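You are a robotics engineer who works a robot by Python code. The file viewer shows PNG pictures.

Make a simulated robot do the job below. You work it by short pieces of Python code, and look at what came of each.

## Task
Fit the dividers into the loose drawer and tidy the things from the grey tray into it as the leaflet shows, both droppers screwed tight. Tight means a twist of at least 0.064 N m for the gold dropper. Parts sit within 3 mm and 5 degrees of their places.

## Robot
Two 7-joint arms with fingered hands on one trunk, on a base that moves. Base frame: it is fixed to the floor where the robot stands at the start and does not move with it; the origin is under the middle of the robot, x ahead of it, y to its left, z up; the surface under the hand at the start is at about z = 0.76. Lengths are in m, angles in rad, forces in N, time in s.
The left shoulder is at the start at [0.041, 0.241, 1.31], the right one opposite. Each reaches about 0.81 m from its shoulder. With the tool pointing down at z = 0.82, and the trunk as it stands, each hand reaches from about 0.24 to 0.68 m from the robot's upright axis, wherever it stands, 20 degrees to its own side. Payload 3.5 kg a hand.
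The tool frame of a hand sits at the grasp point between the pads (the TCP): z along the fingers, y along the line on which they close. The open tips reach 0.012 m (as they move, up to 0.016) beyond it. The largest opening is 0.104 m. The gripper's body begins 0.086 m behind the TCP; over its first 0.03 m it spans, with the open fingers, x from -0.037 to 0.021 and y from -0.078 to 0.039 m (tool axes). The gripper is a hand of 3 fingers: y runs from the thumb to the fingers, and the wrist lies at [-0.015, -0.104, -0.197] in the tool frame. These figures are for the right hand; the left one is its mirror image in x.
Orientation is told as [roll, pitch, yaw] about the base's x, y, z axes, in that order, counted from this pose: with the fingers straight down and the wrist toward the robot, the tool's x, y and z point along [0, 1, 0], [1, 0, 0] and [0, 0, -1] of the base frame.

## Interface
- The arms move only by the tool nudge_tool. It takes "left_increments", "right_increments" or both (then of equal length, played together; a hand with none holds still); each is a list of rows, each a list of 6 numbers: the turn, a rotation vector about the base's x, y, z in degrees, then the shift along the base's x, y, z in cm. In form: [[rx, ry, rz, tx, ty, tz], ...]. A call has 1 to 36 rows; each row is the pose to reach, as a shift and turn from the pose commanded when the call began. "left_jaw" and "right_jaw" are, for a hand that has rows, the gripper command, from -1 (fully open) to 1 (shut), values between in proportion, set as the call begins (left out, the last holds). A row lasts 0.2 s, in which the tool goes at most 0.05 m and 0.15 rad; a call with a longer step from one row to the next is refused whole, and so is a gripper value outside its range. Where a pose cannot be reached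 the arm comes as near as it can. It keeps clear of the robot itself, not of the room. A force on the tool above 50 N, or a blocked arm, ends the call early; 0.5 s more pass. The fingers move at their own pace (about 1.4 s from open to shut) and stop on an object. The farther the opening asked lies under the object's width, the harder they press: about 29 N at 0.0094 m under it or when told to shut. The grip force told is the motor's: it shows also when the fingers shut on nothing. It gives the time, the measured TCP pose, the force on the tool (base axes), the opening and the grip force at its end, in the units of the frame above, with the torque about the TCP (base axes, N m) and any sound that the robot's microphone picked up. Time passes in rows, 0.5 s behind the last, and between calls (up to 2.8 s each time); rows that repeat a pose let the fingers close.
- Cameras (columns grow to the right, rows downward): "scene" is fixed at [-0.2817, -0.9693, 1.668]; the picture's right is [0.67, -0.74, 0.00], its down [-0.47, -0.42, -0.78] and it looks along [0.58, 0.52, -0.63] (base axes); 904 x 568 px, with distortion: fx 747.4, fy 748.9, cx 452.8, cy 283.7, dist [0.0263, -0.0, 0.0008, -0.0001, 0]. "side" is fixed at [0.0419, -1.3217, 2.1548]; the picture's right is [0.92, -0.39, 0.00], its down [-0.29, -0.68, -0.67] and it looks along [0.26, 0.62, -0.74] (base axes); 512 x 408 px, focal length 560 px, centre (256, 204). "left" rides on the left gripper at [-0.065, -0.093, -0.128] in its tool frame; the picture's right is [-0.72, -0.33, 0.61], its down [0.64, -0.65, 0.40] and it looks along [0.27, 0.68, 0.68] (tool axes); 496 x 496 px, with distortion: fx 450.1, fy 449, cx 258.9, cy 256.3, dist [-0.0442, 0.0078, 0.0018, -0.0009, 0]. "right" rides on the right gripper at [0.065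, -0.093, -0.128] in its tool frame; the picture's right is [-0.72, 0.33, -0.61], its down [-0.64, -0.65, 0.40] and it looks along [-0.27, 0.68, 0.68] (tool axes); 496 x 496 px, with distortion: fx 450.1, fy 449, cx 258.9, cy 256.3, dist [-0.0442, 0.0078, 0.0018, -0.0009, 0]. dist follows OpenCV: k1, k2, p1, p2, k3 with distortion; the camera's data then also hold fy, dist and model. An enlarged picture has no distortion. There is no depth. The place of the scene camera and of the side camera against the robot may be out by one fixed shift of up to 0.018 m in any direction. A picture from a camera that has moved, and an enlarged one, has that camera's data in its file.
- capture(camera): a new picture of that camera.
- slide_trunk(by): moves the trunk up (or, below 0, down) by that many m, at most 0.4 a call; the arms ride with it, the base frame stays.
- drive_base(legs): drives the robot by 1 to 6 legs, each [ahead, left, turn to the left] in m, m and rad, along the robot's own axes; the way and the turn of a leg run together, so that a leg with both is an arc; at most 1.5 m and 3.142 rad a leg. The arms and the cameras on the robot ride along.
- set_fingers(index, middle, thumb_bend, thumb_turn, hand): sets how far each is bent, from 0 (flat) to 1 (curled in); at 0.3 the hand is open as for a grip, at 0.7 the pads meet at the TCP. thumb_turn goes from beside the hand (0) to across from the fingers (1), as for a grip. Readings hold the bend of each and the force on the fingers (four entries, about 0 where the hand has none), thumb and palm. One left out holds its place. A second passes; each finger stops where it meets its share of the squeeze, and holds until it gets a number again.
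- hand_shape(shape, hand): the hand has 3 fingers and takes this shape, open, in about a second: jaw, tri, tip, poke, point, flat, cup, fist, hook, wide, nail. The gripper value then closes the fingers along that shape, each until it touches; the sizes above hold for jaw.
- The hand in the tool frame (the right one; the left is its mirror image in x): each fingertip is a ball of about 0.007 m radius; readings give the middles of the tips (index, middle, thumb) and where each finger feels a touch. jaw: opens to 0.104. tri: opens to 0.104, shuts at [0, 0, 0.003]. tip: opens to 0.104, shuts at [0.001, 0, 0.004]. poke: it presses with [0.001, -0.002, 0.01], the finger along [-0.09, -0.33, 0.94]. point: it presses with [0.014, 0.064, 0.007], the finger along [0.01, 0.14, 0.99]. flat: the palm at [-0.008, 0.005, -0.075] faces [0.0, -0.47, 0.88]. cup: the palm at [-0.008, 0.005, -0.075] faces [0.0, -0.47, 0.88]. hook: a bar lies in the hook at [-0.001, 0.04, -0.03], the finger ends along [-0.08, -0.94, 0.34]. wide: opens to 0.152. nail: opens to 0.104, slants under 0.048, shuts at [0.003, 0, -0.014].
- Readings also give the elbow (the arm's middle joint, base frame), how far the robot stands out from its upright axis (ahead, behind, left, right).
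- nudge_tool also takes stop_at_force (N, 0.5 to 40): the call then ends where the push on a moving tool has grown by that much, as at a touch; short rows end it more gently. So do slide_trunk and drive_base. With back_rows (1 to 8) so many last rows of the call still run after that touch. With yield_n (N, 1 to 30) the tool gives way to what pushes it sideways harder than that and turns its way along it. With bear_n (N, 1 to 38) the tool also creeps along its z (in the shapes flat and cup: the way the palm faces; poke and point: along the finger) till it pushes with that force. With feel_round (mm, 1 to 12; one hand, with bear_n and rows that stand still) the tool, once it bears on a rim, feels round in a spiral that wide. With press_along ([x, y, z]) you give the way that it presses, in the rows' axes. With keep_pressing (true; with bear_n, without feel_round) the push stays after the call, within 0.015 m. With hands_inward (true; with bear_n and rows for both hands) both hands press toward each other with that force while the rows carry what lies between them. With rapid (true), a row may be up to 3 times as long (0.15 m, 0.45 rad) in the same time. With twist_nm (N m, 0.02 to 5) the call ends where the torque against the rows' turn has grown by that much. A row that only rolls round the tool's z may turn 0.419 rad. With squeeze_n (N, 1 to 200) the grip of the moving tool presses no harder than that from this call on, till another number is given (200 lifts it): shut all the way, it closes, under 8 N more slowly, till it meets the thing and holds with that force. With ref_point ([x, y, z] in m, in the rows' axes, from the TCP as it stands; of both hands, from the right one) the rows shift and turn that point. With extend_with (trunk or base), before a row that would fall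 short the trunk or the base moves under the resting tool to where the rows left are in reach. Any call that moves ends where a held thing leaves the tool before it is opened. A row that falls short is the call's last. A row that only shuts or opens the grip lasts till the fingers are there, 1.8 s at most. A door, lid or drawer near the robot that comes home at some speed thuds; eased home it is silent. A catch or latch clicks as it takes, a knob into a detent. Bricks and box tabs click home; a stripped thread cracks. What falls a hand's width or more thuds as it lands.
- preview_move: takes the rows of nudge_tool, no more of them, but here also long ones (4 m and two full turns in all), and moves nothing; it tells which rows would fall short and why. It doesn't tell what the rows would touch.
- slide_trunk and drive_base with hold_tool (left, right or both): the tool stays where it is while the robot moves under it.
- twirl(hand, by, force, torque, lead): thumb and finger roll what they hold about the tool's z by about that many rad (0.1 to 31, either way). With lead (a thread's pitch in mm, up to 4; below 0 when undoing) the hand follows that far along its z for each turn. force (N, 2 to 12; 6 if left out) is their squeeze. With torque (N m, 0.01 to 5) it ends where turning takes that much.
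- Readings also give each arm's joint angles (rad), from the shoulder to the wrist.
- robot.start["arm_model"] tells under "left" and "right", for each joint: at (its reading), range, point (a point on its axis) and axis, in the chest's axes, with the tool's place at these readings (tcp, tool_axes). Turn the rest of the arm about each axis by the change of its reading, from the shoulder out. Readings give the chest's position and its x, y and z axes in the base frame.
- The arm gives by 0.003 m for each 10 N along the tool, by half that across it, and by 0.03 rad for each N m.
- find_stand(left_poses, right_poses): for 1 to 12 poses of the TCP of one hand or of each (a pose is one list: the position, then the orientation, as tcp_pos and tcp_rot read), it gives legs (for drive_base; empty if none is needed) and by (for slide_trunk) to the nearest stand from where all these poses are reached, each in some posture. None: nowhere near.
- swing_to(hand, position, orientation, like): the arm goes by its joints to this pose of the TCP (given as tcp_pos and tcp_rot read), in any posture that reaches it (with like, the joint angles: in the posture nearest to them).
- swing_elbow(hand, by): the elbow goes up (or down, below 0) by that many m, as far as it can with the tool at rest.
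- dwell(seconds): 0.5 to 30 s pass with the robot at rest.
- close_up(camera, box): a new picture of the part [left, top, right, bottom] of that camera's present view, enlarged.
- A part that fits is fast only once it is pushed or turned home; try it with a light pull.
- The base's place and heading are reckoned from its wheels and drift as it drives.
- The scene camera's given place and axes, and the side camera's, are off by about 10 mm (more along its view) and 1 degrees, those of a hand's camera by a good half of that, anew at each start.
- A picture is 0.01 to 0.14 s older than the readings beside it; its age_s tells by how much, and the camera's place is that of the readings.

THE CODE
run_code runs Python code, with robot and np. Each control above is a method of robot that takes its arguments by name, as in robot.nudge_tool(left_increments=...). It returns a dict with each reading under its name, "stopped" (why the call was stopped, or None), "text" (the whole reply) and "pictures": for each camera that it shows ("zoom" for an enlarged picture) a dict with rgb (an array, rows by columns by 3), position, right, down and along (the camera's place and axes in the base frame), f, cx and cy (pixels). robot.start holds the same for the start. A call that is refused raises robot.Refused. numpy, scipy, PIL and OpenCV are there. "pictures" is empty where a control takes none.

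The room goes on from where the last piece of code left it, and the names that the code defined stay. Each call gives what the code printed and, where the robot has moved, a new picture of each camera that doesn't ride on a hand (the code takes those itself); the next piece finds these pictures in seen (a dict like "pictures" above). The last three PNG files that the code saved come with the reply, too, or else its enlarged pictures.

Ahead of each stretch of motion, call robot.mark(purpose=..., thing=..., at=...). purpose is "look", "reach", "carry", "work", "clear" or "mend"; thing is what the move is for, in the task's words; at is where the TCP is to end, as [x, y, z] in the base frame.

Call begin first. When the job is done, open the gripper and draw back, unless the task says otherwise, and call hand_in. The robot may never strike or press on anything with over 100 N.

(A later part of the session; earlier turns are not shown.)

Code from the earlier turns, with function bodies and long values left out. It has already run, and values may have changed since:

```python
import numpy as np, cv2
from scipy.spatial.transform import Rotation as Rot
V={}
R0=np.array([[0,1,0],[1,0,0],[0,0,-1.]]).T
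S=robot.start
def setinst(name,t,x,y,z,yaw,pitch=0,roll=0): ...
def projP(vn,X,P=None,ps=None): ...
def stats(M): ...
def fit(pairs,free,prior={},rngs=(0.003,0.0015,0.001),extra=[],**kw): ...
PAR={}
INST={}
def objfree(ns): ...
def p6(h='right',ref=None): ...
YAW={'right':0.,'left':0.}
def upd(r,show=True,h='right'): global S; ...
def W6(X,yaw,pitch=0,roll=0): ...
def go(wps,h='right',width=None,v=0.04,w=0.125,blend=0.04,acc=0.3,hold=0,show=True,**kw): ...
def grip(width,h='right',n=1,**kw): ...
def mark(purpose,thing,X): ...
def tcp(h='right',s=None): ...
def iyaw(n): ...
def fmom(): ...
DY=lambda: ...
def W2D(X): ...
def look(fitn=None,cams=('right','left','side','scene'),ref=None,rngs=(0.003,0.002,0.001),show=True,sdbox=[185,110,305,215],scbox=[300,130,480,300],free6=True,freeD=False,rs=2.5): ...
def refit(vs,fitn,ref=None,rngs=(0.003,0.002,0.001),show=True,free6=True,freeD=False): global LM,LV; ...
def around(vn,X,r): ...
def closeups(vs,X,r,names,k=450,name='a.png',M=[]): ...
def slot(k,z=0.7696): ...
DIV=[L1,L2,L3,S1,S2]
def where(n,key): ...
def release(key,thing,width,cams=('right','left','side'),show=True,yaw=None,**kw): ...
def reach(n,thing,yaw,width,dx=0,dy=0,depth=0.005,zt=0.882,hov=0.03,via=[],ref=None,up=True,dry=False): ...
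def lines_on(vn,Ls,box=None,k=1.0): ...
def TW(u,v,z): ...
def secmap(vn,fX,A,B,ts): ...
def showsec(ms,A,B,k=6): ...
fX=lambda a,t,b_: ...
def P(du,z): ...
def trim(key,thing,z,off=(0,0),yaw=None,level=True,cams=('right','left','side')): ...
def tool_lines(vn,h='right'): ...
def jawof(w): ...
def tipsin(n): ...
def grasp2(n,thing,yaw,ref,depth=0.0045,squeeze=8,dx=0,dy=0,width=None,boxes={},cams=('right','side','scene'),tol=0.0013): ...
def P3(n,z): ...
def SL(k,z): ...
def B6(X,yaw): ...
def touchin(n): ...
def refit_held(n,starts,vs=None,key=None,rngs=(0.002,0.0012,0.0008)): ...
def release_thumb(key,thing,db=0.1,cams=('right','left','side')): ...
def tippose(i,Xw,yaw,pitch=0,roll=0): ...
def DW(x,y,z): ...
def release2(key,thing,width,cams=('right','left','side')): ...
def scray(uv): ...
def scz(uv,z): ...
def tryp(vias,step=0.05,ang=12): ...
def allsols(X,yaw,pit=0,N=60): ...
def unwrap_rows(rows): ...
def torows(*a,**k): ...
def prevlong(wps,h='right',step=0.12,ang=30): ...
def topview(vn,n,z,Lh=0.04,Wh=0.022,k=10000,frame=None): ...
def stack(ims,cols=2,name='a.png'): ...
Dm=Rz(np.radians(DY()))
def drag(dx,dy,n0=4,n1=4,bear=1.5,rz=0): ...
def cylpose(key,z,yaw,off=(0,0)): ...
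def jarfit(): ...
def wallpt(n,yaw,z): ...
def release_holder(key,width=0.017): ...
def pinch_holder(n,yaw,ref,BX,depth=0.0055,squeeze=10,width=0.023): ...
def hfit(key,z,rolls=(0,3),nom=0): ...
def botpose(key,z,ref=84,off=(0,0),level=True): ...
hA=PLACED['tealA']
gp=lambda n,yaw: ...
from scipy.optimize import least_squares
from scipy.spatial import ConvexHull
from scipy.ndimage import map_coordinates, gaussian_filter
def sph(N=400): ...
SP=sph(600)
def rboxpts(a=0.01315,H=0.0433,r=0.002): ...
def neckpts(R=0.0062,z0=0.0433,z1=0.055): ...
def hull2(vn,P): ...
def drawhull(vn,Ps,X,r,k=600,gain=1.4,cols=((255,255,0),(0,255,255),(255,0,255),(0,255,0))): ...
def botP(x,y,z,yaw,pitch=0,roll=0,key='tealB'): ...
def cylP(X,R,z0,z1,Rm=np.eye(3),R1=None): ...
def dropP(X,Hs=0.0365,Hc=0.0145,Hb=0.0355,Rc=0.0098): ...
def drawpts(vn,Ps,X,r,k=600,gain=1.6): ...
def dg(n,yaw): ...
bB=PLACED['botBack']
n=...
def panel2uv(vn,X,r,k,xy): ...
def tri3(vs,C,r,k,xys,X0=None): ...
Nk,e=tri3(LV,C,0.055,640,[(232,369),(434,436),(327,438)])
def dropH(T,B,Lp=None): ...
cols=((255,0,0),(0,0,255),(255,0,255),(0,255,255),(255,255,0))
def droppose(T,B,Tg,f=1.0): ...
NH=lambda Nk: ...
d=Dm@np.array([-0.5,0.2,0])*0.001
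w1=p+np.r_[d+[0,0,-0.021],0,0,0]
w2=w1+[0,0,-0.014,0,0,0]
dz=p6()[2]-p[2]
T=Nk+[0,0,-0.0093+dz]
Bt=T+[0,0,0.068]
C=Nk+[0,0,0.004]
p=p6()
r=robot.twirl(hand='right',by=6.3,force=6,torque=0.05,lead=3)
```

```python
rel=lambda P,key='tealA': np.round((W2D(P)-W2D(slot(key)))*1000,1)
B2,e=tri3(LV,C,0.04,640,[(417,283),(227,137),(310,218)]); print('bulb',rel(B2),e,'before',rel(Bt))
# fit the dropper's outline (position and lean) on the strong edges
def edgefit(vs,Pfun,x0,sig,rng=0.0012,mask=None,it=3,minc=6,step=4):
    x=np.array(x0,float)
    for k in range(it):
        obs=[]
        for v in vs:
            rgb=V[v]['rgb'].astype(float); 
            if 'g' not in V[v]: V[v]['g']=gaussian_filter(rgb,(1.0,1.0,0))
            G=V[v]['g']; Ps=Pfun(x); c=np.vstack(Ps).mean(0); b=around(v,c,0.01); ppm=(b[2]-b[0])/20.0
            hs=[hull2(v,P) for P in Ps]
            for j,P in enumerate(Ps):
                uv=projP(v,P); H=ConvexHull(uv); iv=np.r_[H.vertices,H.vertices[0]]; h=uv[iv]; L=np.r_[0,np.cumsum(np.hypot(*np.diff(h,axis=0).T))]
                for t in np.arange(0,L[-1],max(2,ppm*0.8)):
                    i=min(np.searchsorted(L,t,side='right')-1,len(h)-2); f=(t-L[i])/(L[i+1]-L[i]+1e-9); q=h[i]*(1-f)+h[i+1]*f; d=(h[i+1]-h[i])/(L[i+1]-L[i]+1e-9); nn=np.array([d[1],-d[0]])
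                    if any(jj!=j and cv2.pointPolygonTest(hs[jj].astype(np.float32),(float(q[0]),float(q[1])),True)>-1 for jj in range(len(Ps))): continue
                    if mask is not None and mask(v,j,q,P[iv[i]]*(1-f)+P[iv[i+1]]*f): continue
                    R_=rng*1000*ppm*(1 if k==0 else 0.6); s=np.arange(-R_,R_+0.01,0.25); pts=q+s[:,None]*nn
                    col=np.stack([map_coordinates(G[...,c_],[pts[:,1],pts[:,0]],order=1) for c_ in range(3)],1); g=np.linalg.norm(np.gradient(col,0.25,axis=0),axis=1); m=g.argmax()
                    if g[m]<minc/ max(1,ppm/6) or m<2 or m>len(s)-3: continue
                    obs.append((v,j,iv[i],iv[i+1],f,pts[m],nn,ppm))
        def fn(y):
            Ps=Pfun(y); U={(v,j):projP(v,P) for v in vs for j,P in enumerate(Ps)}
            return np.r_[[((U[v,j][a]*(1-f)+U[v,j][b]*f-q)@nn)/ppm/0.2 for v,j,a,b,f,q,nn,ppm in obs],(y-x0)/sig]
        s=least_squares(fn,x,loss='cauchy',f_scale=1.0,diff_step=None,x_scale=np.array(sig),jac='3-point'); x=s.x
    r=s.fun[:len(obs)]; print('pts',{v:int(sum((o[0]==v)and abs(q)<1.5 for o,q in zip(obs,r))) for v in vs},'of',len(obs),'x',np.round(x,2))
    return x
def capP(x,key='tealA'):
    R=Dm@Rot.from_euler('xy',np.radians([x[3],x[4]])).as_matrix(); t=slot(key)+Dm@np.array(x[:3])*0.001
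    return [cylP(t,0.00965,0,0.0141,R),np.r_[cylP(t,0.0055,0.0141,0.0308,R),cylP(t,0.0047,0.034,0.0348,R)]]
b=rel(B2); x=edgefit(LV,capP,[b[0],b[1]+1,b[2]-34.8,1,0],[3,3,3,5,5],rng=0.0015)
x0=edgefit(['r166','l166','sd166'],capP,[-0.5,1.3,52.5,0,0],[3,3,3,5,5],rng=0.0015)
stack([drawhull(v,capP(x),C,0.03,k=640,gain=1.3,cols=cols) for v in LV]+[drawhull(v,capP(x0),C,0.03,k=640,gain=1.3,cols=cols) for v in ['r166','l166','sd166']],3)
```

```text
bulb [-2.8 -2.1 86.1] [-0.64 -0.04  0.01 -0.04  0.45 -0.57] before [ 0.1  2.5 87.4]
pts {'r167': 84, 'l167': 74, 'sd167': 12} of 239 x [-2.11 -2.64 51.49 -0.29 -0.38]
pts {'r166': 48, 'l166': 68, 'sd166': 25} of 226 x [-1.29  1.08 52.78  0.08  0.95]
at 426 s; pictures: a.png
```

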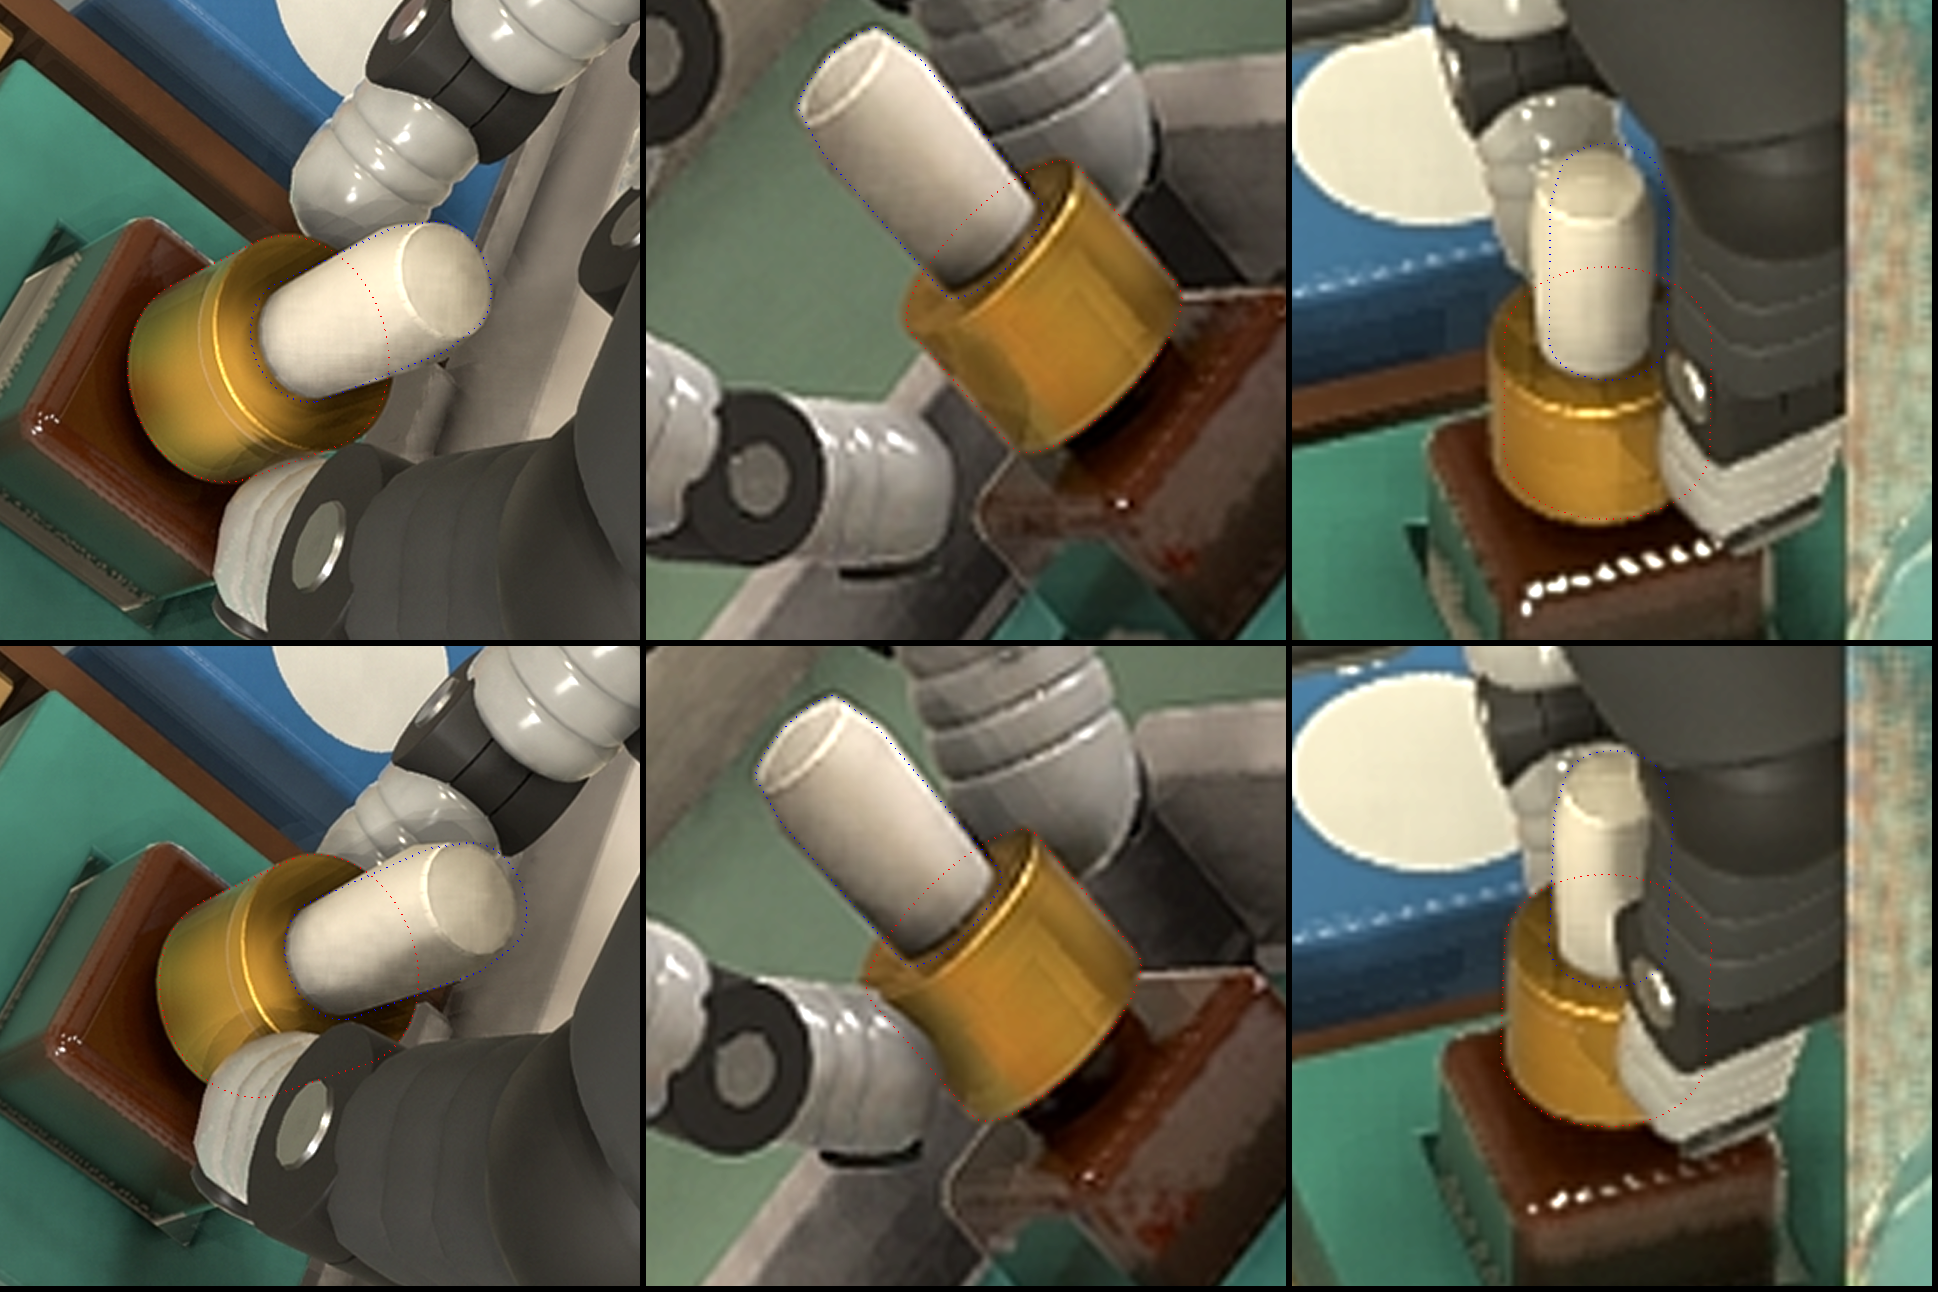

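```python
def bodyP(x,key='tealA',zlo=0.03):
    R=Dm@Rot.from_euler('xyz',np.radians([x[3],x[4],x[5]])).as_matrix(); t=slot(key)+Dm@np.array(x[:3])*0.001
    P=rboxpts(); P[:,2]=np.maximum(P[:,2],zlo); P[:,2]-=0.0433
    return [P@R.T+t]
def bmask(cx,key='tealA'):
    caps=capP(cx,key)
    def m(v,j,q,P):
        if W2D(P)[2]<0.7696+0.036: return True
        return any(cv2.pointPolygonTest(hull2(v,c).astype(np.float32),(float(q[0]),float(q[1])),True)>-4 for c in caps)
    return m
xb=edgefit(LV,bodyP,[-2,-1.5,47,0,0,0],[3,3,3,4,4,6],rng=0.002,mask=bmask(x),it=4)
xb0=edgefit(['r166','l166','sd166'],bodyP,[-0.5,1.5,47,0,0,0],[3,3,3,4,4,6],rng=0.002,mask=bmask(x0),it=4)
stack([drawhull(v,bodyP(xb),C-[0,0,0.02],0.04,k=640,gain=1.5,cols=cols[3:]) for v in LV]+[drawhull(v,bodyP(xb0),C-[0,0,0.02],0.04,k=640,gain=1.5,cols=cols[3:]) for v in ['r166','l166','sd166']],3)
```

```text
pts {'r167': 26, 'l167': 13, 'sd167': 13} of 77 x [-2.23 -2.57 46.55 -0.52 -2.22 -1.59]
pts {'r166': 13, 'l166': 23, 'sd166': 12} of 79 x [-0.54  1.8  47.38 -6.12 -2.4   1.4 ]
at 426 s; pictures: a.png
```

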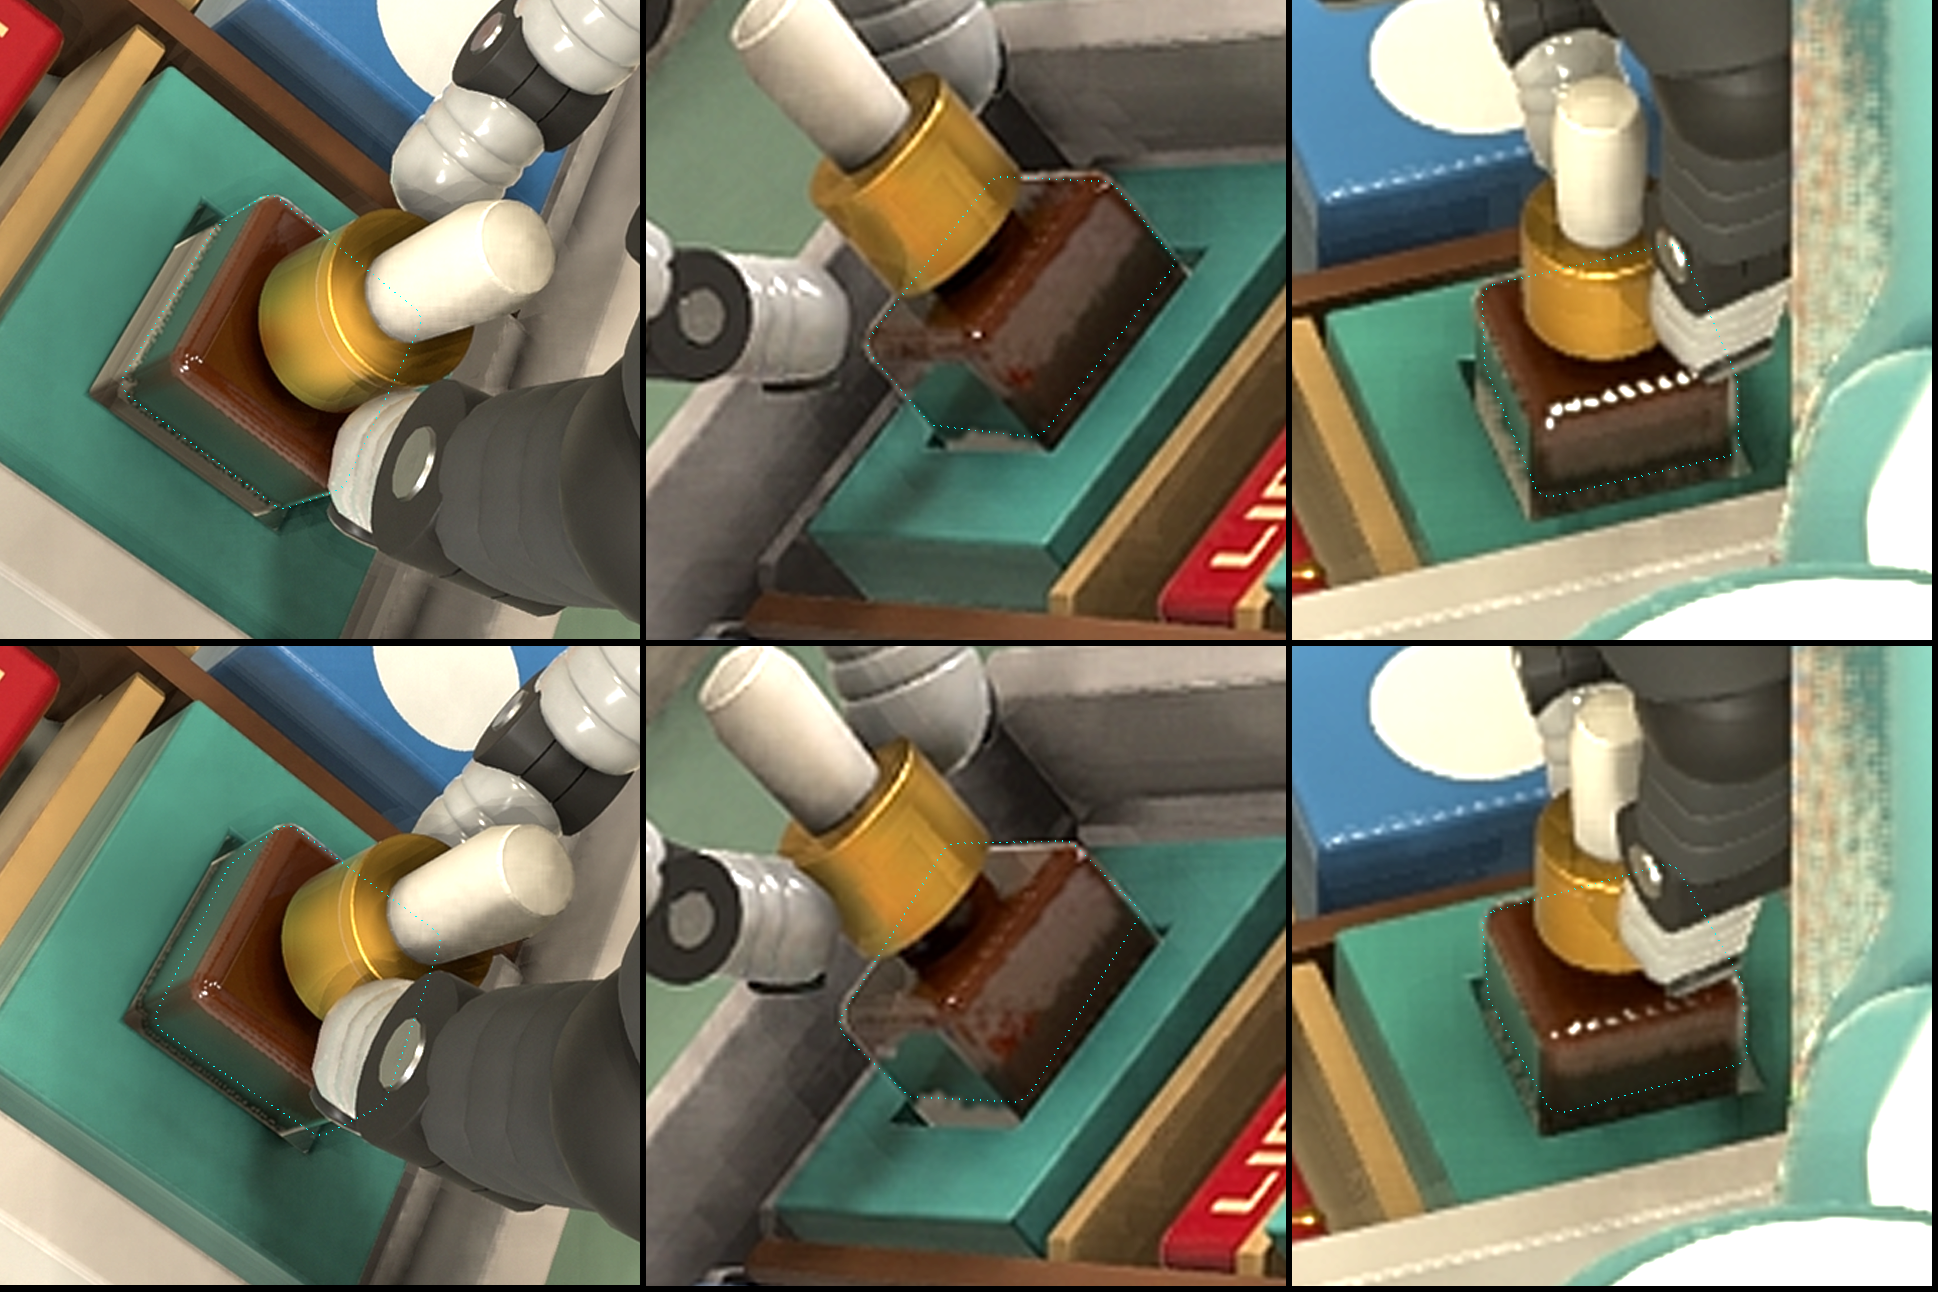

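```python
X,R=tcp(); capc=slot('tealA')+Dm@np.array(x[:3])*0.001
print('cap bottom in tool',np.round(R.T@(capc-X)*1000,1),'TCP rel slot',rel(X))
hA0=hA
def holderfit(h,key,starts=((0,0,0),(-2,-2,0),(-2,-3.5,0),(-1,-3,-3),(0,-2,-5),(1,1,-5),(2,2,-3)),vs=None,base=None):
    vs=vs or LV[:2]; out=[]; y0=DY()+90*round((iyaw(h)-DY())/90)
    for dx,dy,dyaw in starts:
        Xs=slot(key)+Dm@[dx/1000,dy/1000,0]; setinst(h,INST[h],*Xs,np.radians(y0+dyaw))
        M,sd=fit([(v,h) for v in vs],objfree([h]),{},rngs=(0.002,0.0012,0.0008)); st=stats(M)
        sc=sum(int(t.split(':')[1].split(',')[0])/(0.15+float(t.split(',')[1])) for t in st.split()); out.append((sc,{k:PAR[k] for k in objfree([h])},M,st))
    b=max(out,key=lambda a:a[0]); PAR.update(b[1]); print(b[3],end=' '); where(h,key); return b[2]
setinst(bB,INST[bB],*(slot('tealA')+Dm@[xb[0]/1000,xb[1]/1000,0.0033]),np.radians(DY()+xb[5]))
setinst(n,INST[n],*capc,0); HELD=None; dB=n
M=holderfit(hA,'tealA')
closeups(LV,slot('tealA')+[0,0,0.03],0.055,[hA,'D']+DIV,k=640,M=M)
```

```text
cap bottom in tool [ 5.4 -3.  10.3] TCP rel slot [ 3.4  0.9 61.6]
r167/tealB0_2:24,0.12 l167/tealB0_2:33,0.13 tealB0_2 off slot mm [-2.6 -3.1  0. ] yaw 89.9 pitch 0.0 roll 0.0
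at 426 s; pictures: a.png
```

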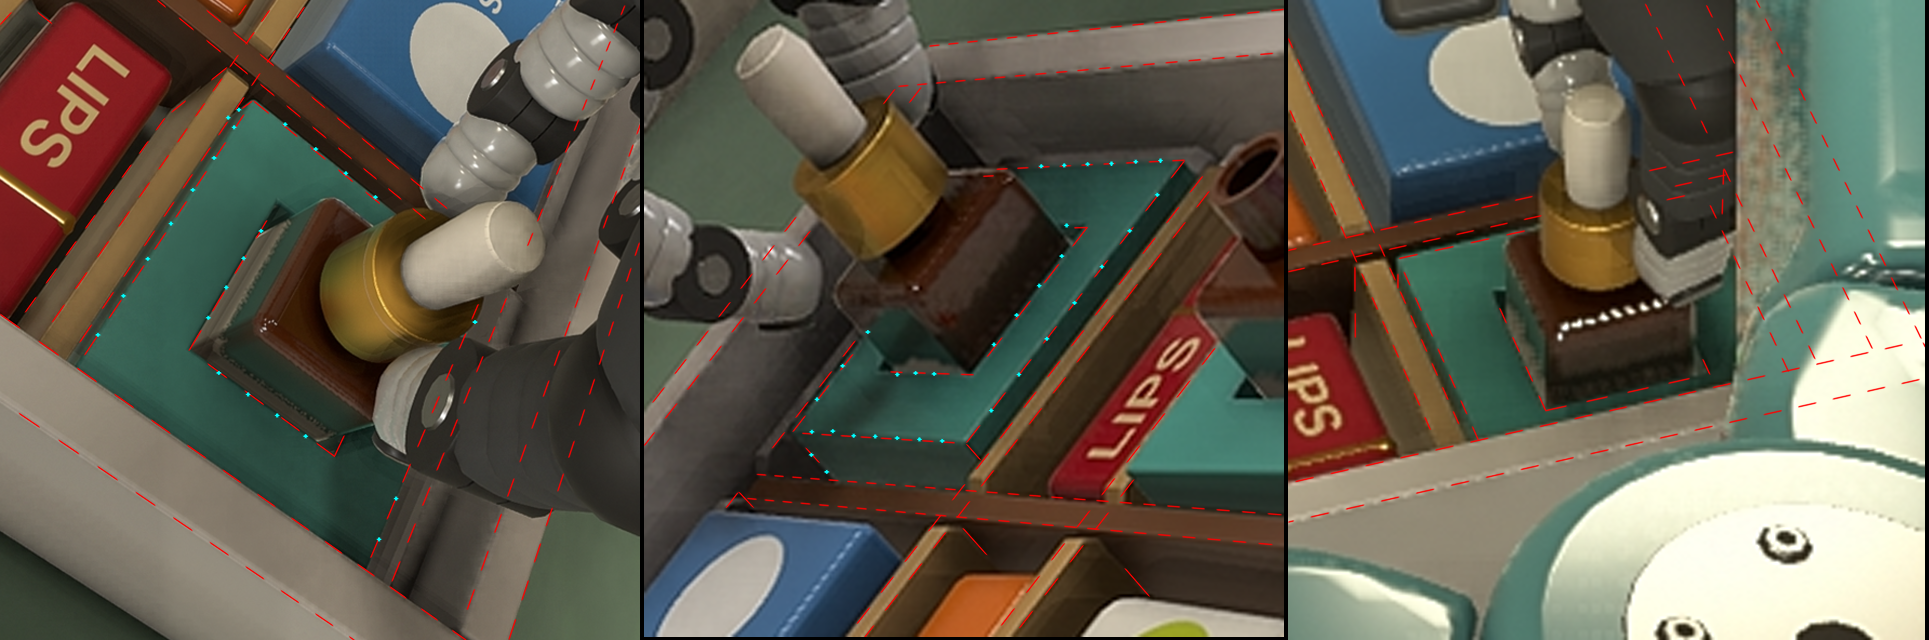

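```python
def tipballs(d=np.zeros(3)):
    X,R=tcp(); t=np.array(S['right_fingertips'])
    return [X+d+R@t[i]+0.007*SP for i in (0,2)]
print(S['right_fingertips'])
stack([drawhull(v,tipballs()+capP(x)[:1],capc+[0,0,0.008],0.03,k=640,gain=1.3,cols=((255,0,0),(255,0,255),(0,0,255))) for v in LV],3)
```

```text
[[0.0053, 0.0167, 0.0032], [-0.0091, -0.0028, -0.0496], [-0.005, -0.0183, 0.0026]]
at 426 s; pictures: a.png
```

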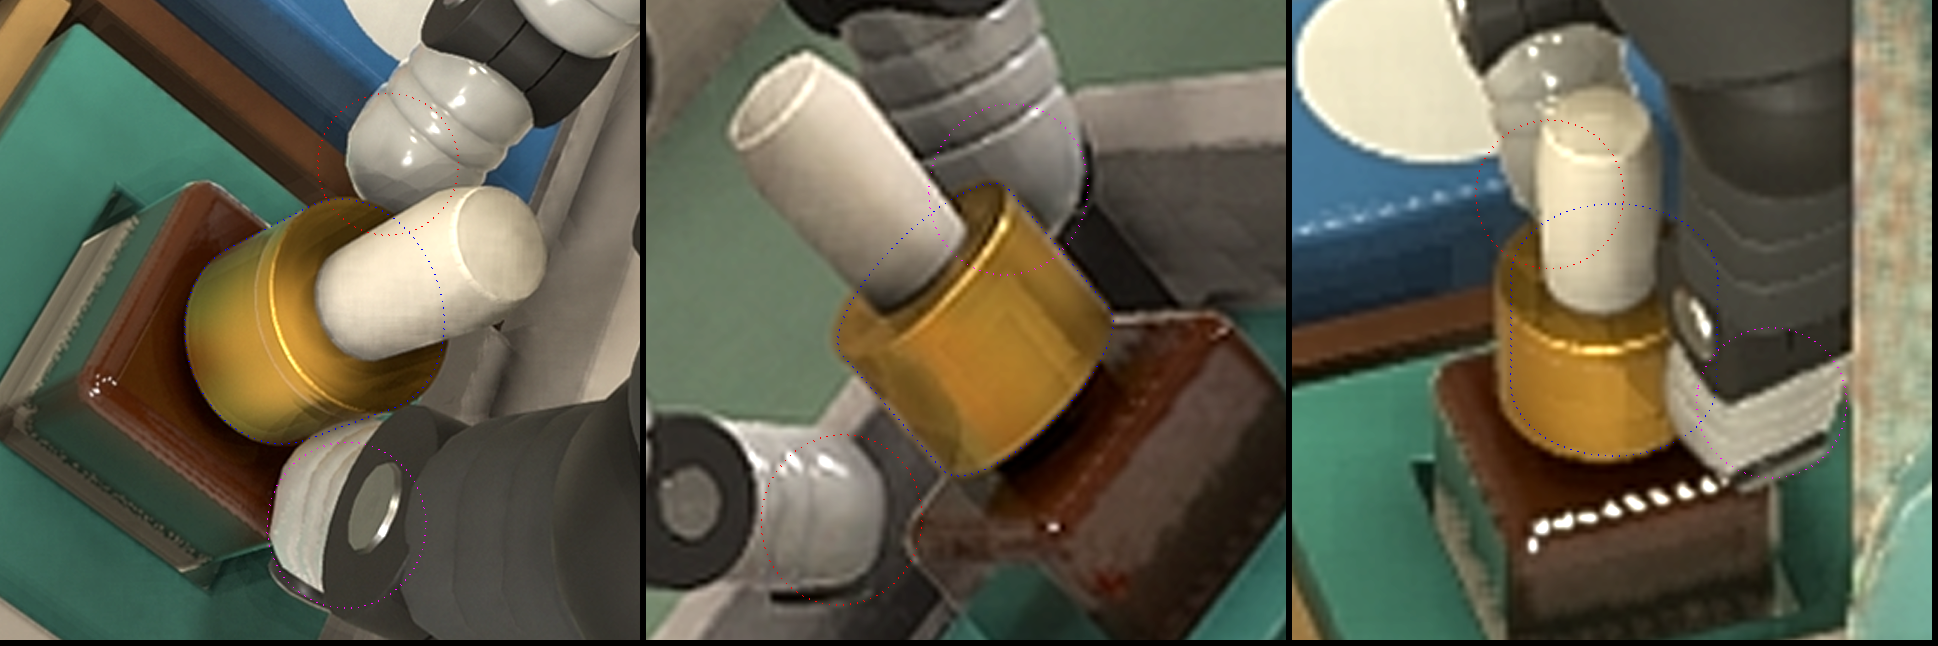

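```python
p=p6(); d=Dm@np.array([-3.2,-0.9,0.3])*0.001
mark('work','dropper',p[:3]+d+[0,0,-0.003])
go([p+np.r_[d,0,-1.5,0]],v=0.004,stop_at_force=3)
r=robot.twirl(hand='right',by=12.6,force=6,torque=0.05,lead=1.5); upd(r); print([l for l in r['text'].split('\n') if not l.startswith(('left','right','chest','trunk','robot','stands'))], r['right_fingertips'])
look([],ref=['D']+DIV,cams=('right','left','side'),show=False,free6=False)
stack([drawhull(v,capP(x),C-[0,0,0.005],0.04,k=640,gain=1.3,cols=cols) for v in LV],3)
```

```text
t=427.3 right [ 0.6168 -0.096   0.8331] [84.15  1.95  0.69] w=23.3 gf 0.1 F [-0.1, 0.3, 0.6] M [0.0, -0.02, 0.04] elb [0.4833, -0.4329, 1.0496] stop: None
  | right joints allow a turn about the tool's z of: [3.491, -1.396]
t=463.4 right [ 0.6186 -0.0953  0.8295] [92.29  1.55  0.8 ] w=21.2 gf 0.1 F [-0.1, 0.2, -0.5] M [0.02, 0.01, -0.04] elb [0.4813, -0.4222, 1.0392] stop: the twist at the wrist rose to the torque asked for
  | left_mean force: [-0.16, -0.26, 0.09] | right_mean force: [0.07, -0.06, 0.21] | fingers rolled: 6.981 | strokes: 10
['t: 463.4', 'fingers rolled: 6.981', 'strokes: 10', 'stopped: the twist at the wrist rose to the torque asked for'] [[0.0, 0.0182, 0.0039], [-0.008, -0.005, -0.0489], [0.0005, -0.0192, 0.003]]
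r168/D:126,0.19 r168/L1_3:126,0.14 r168/L2_4:126,0.21 r168/L3b_5:75,0.15 r168/S1_11:47,0.11 r168/S2_19:44,0.35 l168/D:269,0.26 l168/L1_3:66,0.09 l168/L2_4:56,0.18 l168/L3b_5:75,0.13 l168/S1_11:55,0.43 l168/S2_19:48,0.45 sd168/D:174,0.24 sd168/L1_3:44,0.31 sd168/L2_4:43,0.11 sd168/L3b_5:38,0.51 sd168/S1_11:31,0.13 sd168/S2_19:15,0.46
r168 dv [ 1.05 -3.09 -1.97 -2.14  1.2  -1.85]
at 463 s; pictures: scene, side, a.png
```

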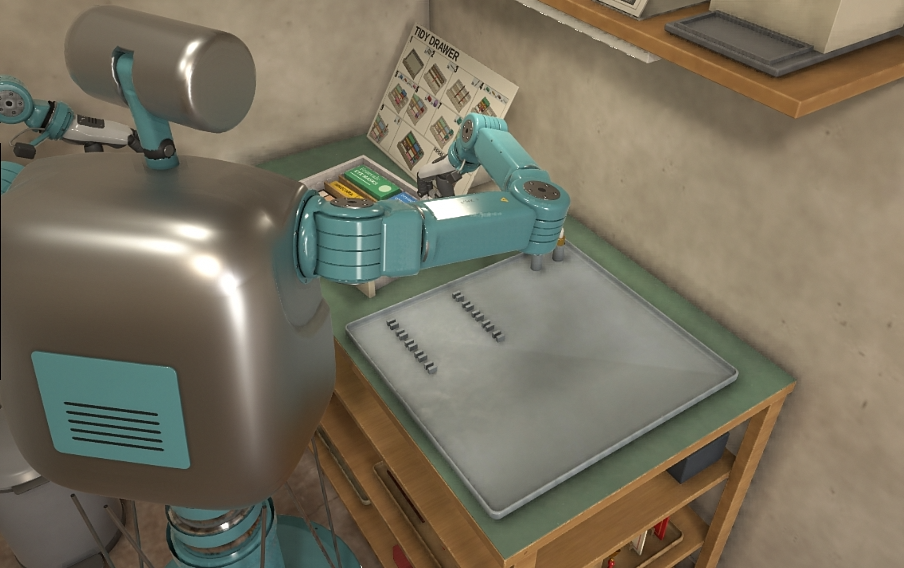

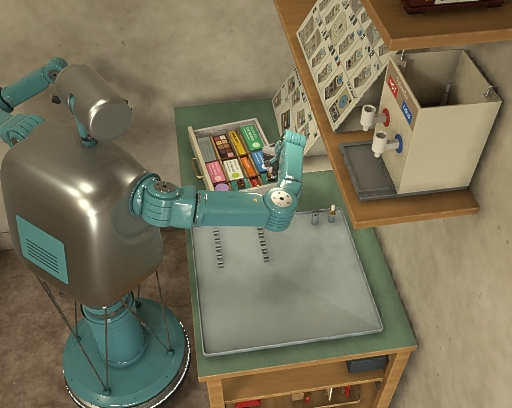

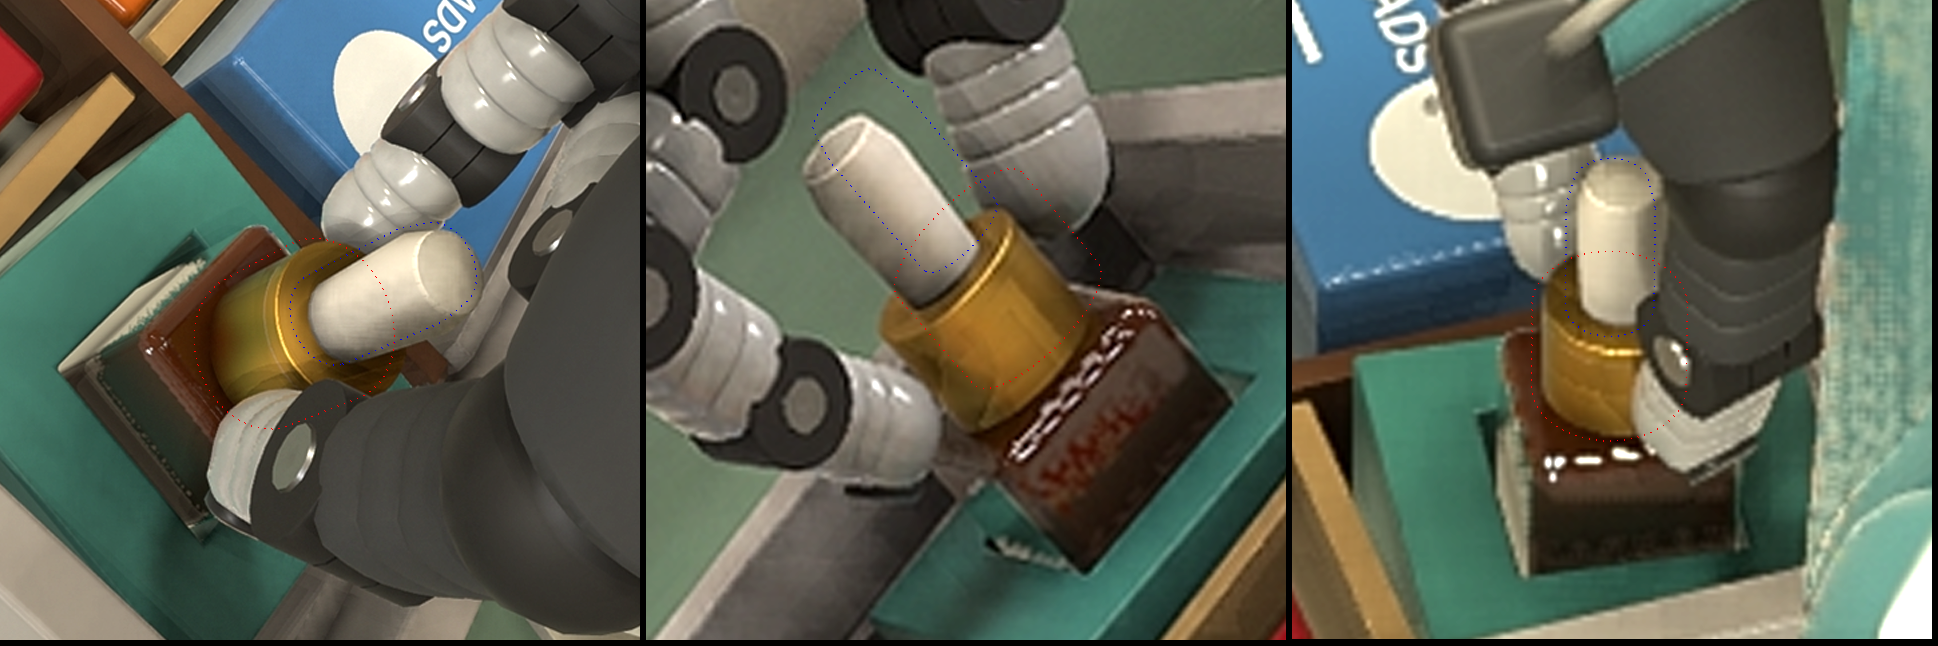

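```python
B2,e=tri3(LV,C-[0,0,0.005],0.04,640,[(450,267),(838-646,148),(1620-1292,182)]); b=rel(B2); print('bulb',b,e)
x=edgefit(LV,capP,[b[0],b[1],b[2]-34.8,0,0],[3,3,3,5,5],rng=0.0015)
xb=edgefit(LV,bodyP,[x[0],x[1],46.6,0,0,-11],[2,2,1,2,2,6],rng=0.0015,mask=bmask(x),it=4)
M=holderfit(hA,'tealA',starts=[(a,b_,c_) for a,b_ in((0,0),(0,2),(-1,1),(1,1)) for c_ in(-6,-9)])
X,R=tcp(); capc=slot('tealA')+Dm@np.array(x[:3])*0.001; print('cap bottom in tool',np.round(R.T@(capc-X)*1000,1),'TCP rel slot',rel(X))
closeups(LV,slot('tealA')+[0,0,0.03],0.055,[hA,'D']+DIV,k=640,M=M)
stack([drawhull(v,capP(x)+bodyP(xb),C-[0,0,0.005],0.035,k=640,gain=1.3,cols=((255,0,0),(0,0,255),(0,255,255))) for v in LV],3,name='b.png')
```

```text
bulb [-0.   0.9 82.9] [-0.16  0.05 -0.24 -0.02 -0.03  0.06]
pts {'r168': 61, 'l168': 78, 'sd168': 44} of 240 x [ 0.44  0.87 48.5   0.27 -0.27]
pts {'r168': 28, 'l168': 14, 'sd168': 13} of 78 x [  0.92   2.37  47.09 -10.73  -1.21 -11.25]
r168/tealB0_2:34,0.12 l168/tealB0_2:34,0.14 tealB0_2 off slot mm [-0.3  0.2  0. ] yaw 83.2 pitch 0.0 roll 0.0
cap bottom in tool [-0.1 -1.1  9.6] TCP rel slot [ 0.2  2.2 58. ]
at 463 s; pictures: a.png, b.png
```

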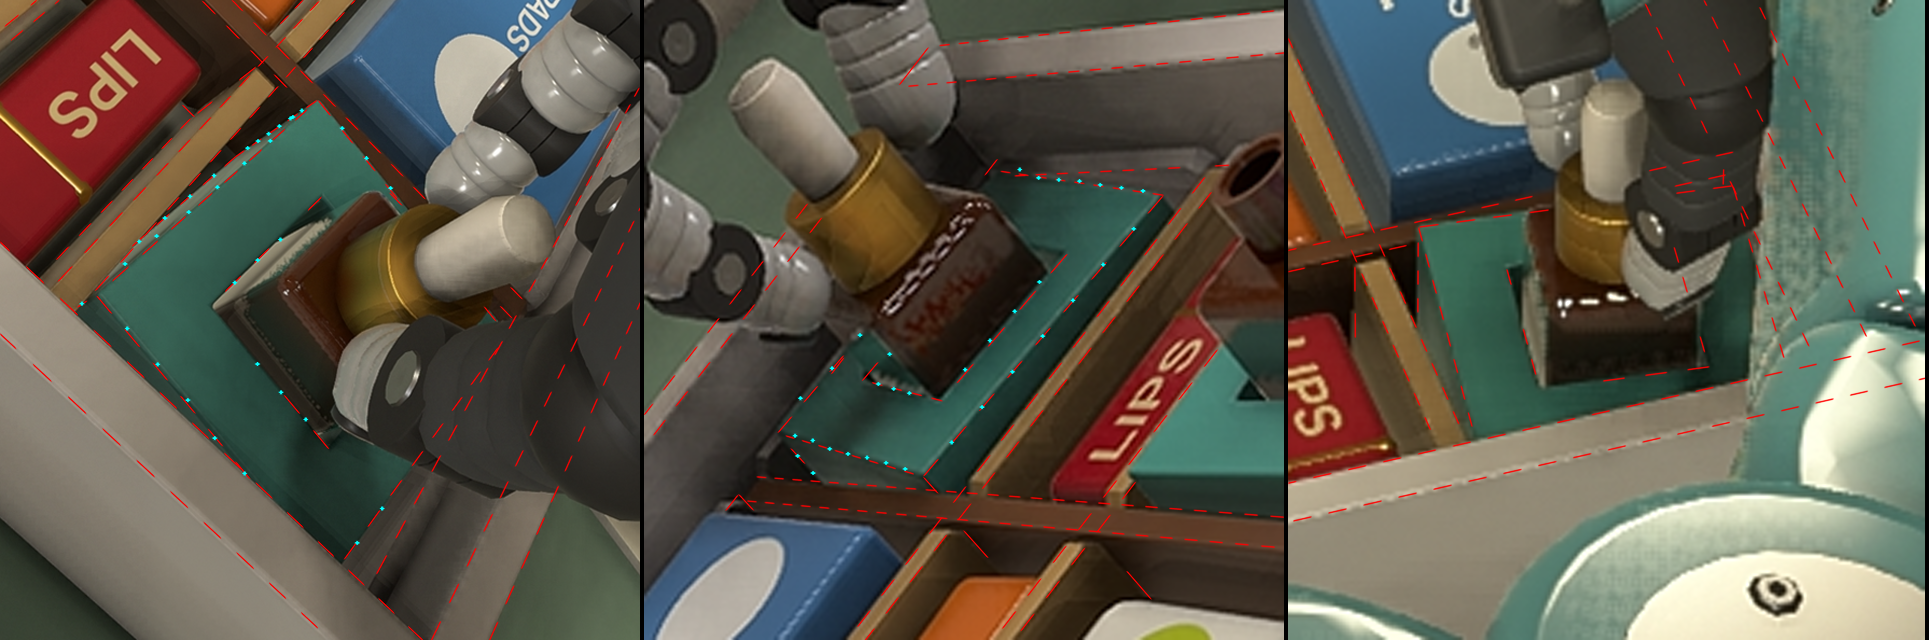

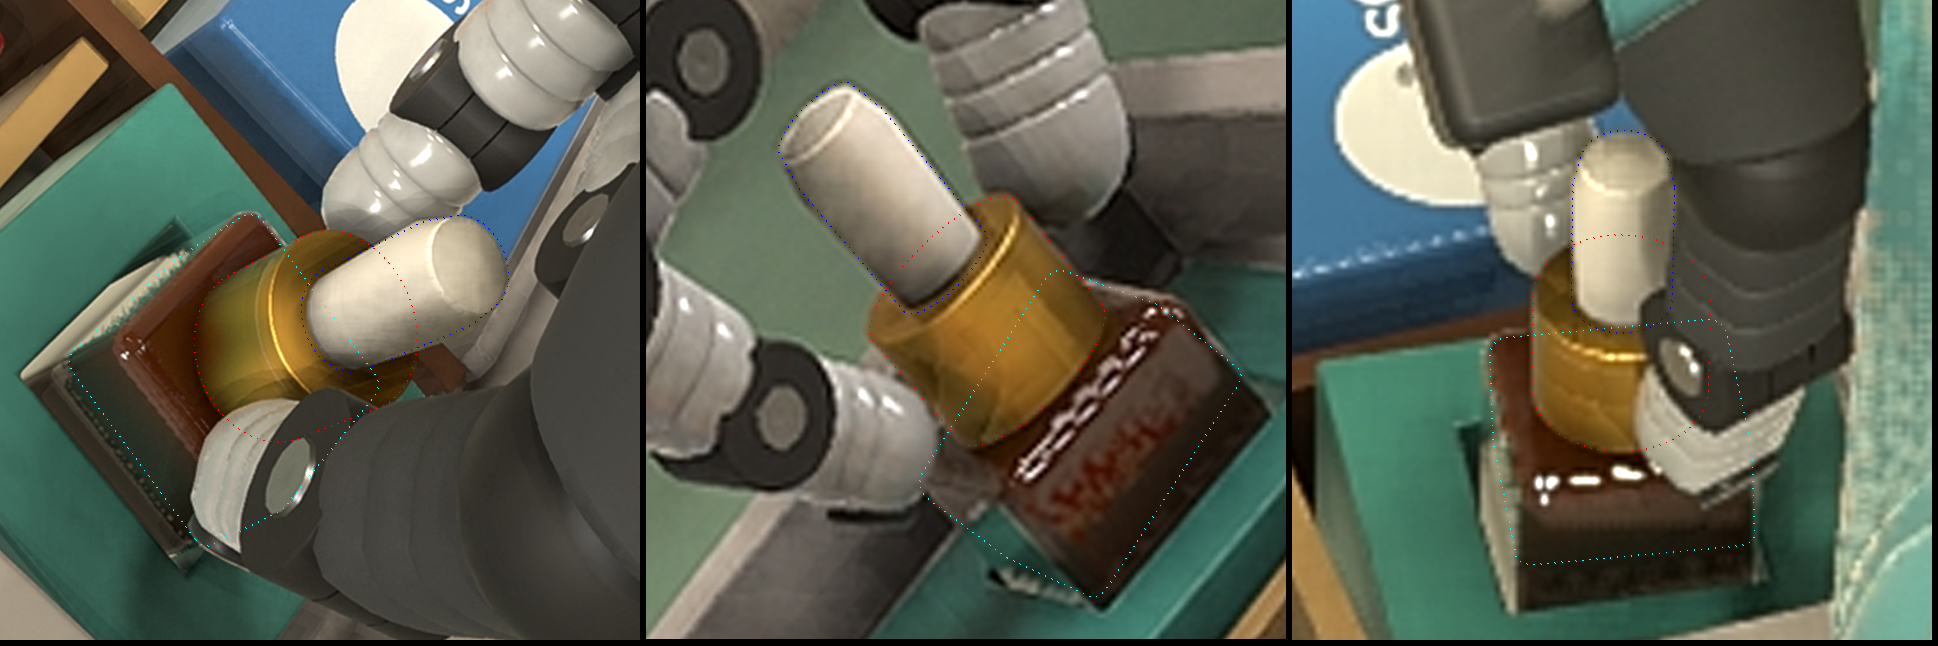

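```python
mark('work','dropper',p6()[:3])
grip(0.0,squeeze_n=16); fmom()
def wrist(deg,step,**kw):
    N=int(np.ceil(abs(deg)/step)); rows=[[0,0,deg*(i+1)/N,0,0,0] for i in range(N)]
    r=robot.nudge_tool(right_increments=rows,**kw); upd(r); print('moment',r['right_moment'],'fingers',r['right_finger forces'],'tips',r['right_fingertips'],'touch',r.get('right_touch'), [l for l in r['text'].split('\n') if 'sound' in l or 'mean' in l or 'heard' in l]); return r
y0=p6()[3]
r=wrist(-45,1.25,twist_nm=0.09); print('turned',p6()[3]-y0)
```

```text
t=464.4 right [ 0.6186 -0.0953  0.8293] [92.29  1.55  0.8 ] w=15.2 gf 7.2 F [0.7, 0.1, -0.5] M [-0.01, -0.04, -0.01] elb [0.4813, -0.4222, 1.0392] stop: None
  | left_mean force: [-0.3, 0.04, 0.01] | right_mean force: [-0.12, 0.06, -0.08] | right_touch: [[0.0019, 0.009, 0.0031], -, [0.0007, -0.0095, 0.0013]] | right joints allow a turn about the tool's z of: [3.665, -1.222]
fingers [10.1, 0.0, 0.0, 0.1, 10.1, 0.1] touch [[0.0019, 0.009, 0.0031], None, [0.0007, -0.0095, 0.0013]] tips [[0.0002, 0.0133, 0.0044], [-0.0092, -0.0033, -0.0519], [-0.0001, -0.0147, 0.003]] moment None
t=470.5 right [ 0.6179 -0.0959  0.8301] [67.14  1.6   0.92] w=13.2 gf 16.4 F [0.3, -0.7, 0.4] M [0.05, 0.04, 0.11] elb [0.4793, -0.4477, 1.0431] stop: stopped in row 22 (right hand): the torque grew by the amount asked; the commanded pose is now the measured one
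  | right_touch: [[0.0006, 0.009, 0.0036], -, [-0.0012, -0.0106, 0.0023]] | right joints allow a turn about the tool's z of: [3.142, -1.571] | stopped in row 22 (right hand): the torque grew by the amount asked; the commanded pose is now the measured one
moment [0.05, 0.04, 0.11] fingers [15.6, 0.0, 0.0, 0.0, 16.3, 0.0] tips [[0.001, 0.0135, 0.0038], [-0.0094, -0.002, -0.0581], [-0.001, -0.0132, 0.0027]] touch [[0.0006, 0.009, 0.0036], None, [-0.0012, -0.0106, 0.0023]] []
turned -25.152847206243166
at 470 s; pictures: scene, side
```

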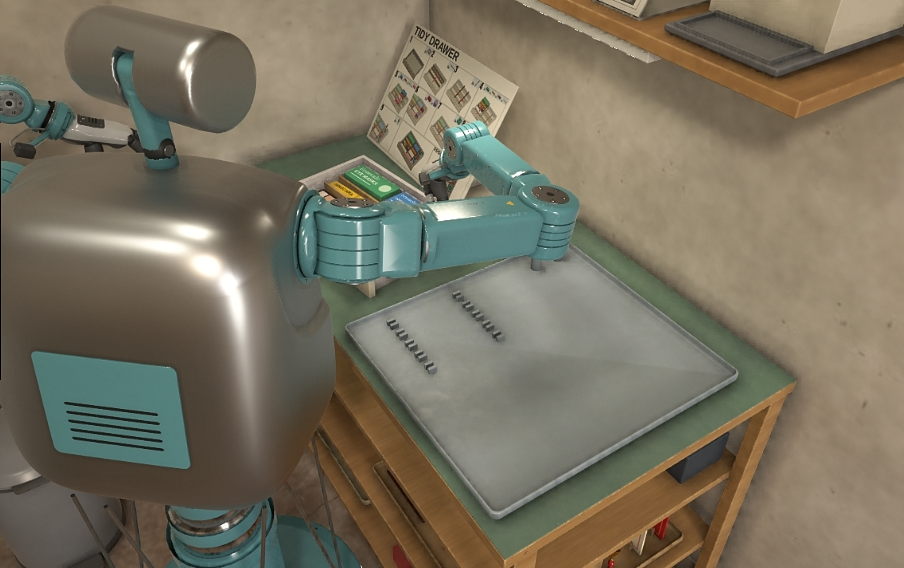

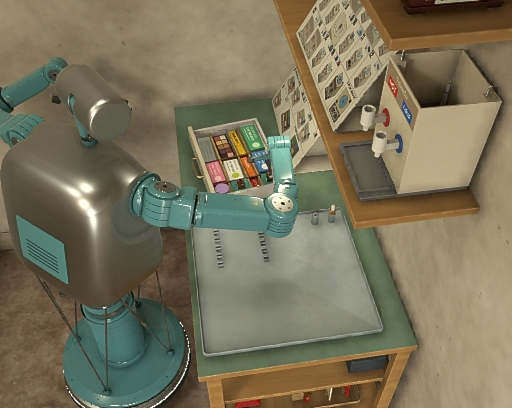

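```python
r=robot.capture(camera='right'); print([k for k in r if k!='pictures'])
ms=[]
if 'right_moment' in r:
    for i in range(8): ms.append(robot.capture(camera='right')['right_moment'])
    print(ms,np.mean(ms,0))
look([],ref=['D']+DIV,cams=('right','left','side'),show=False,free6=False)
x=edgefit(LV,capP,[x[0],x[1],x[2],0,0],[3,3,3,5,5],rng=0.0015)
M=holderfit(hA,'tealA',starts=[(a,b_,c_) for a,b_ in((0,0),(-1,1)) for c_ in(-6,-9)])
closeups(LV,slot('tealA')+[0,0,0.03],0.055,[hA,'D']+DIV,k=640,M=M)
```

```text
['stopped', 'text', 'taken']
r169/D:139,0.14 r169/L1_3:111,0.20 r169/L2_4:101,0.25 r169/L3b_5:16,0.30 r169/S1_11:44,0.11 r169/S2_19:32,0.52 l169/D:270,0.26 l169/L1_3:67,0.08 l169/L2_4:58,0.19 l169/L3b_5:78,0.14 l169/S1_11:55,0.42 l169/S2_19:45,0.48 sd169/D:166,0.24 sd169/L1_3:28,0.46 sd169/L2_4:45,0.11 sd169/L3b_5:39,0.50 sd169/S1_11:28,0.10 sd169/S2_19:16,0.45
r169 dv [ 1.03 -0.58 -3.38 -0.34  0.6  -0.5 ]
pts {'r169': 22, 'l169': 63, 'sd169': 23} of 160 x [-1.1   1.32 49.14  0.22  1.06]
r169/tealB0_2:30,0.15 l169/tealB0_2:25,0.59 tealB0_2 off slot mm [-0.3  0.6  0. ] yaw 83.1 pitch 0.0 roll 0.0
at 470 s; pictures: a.png
```

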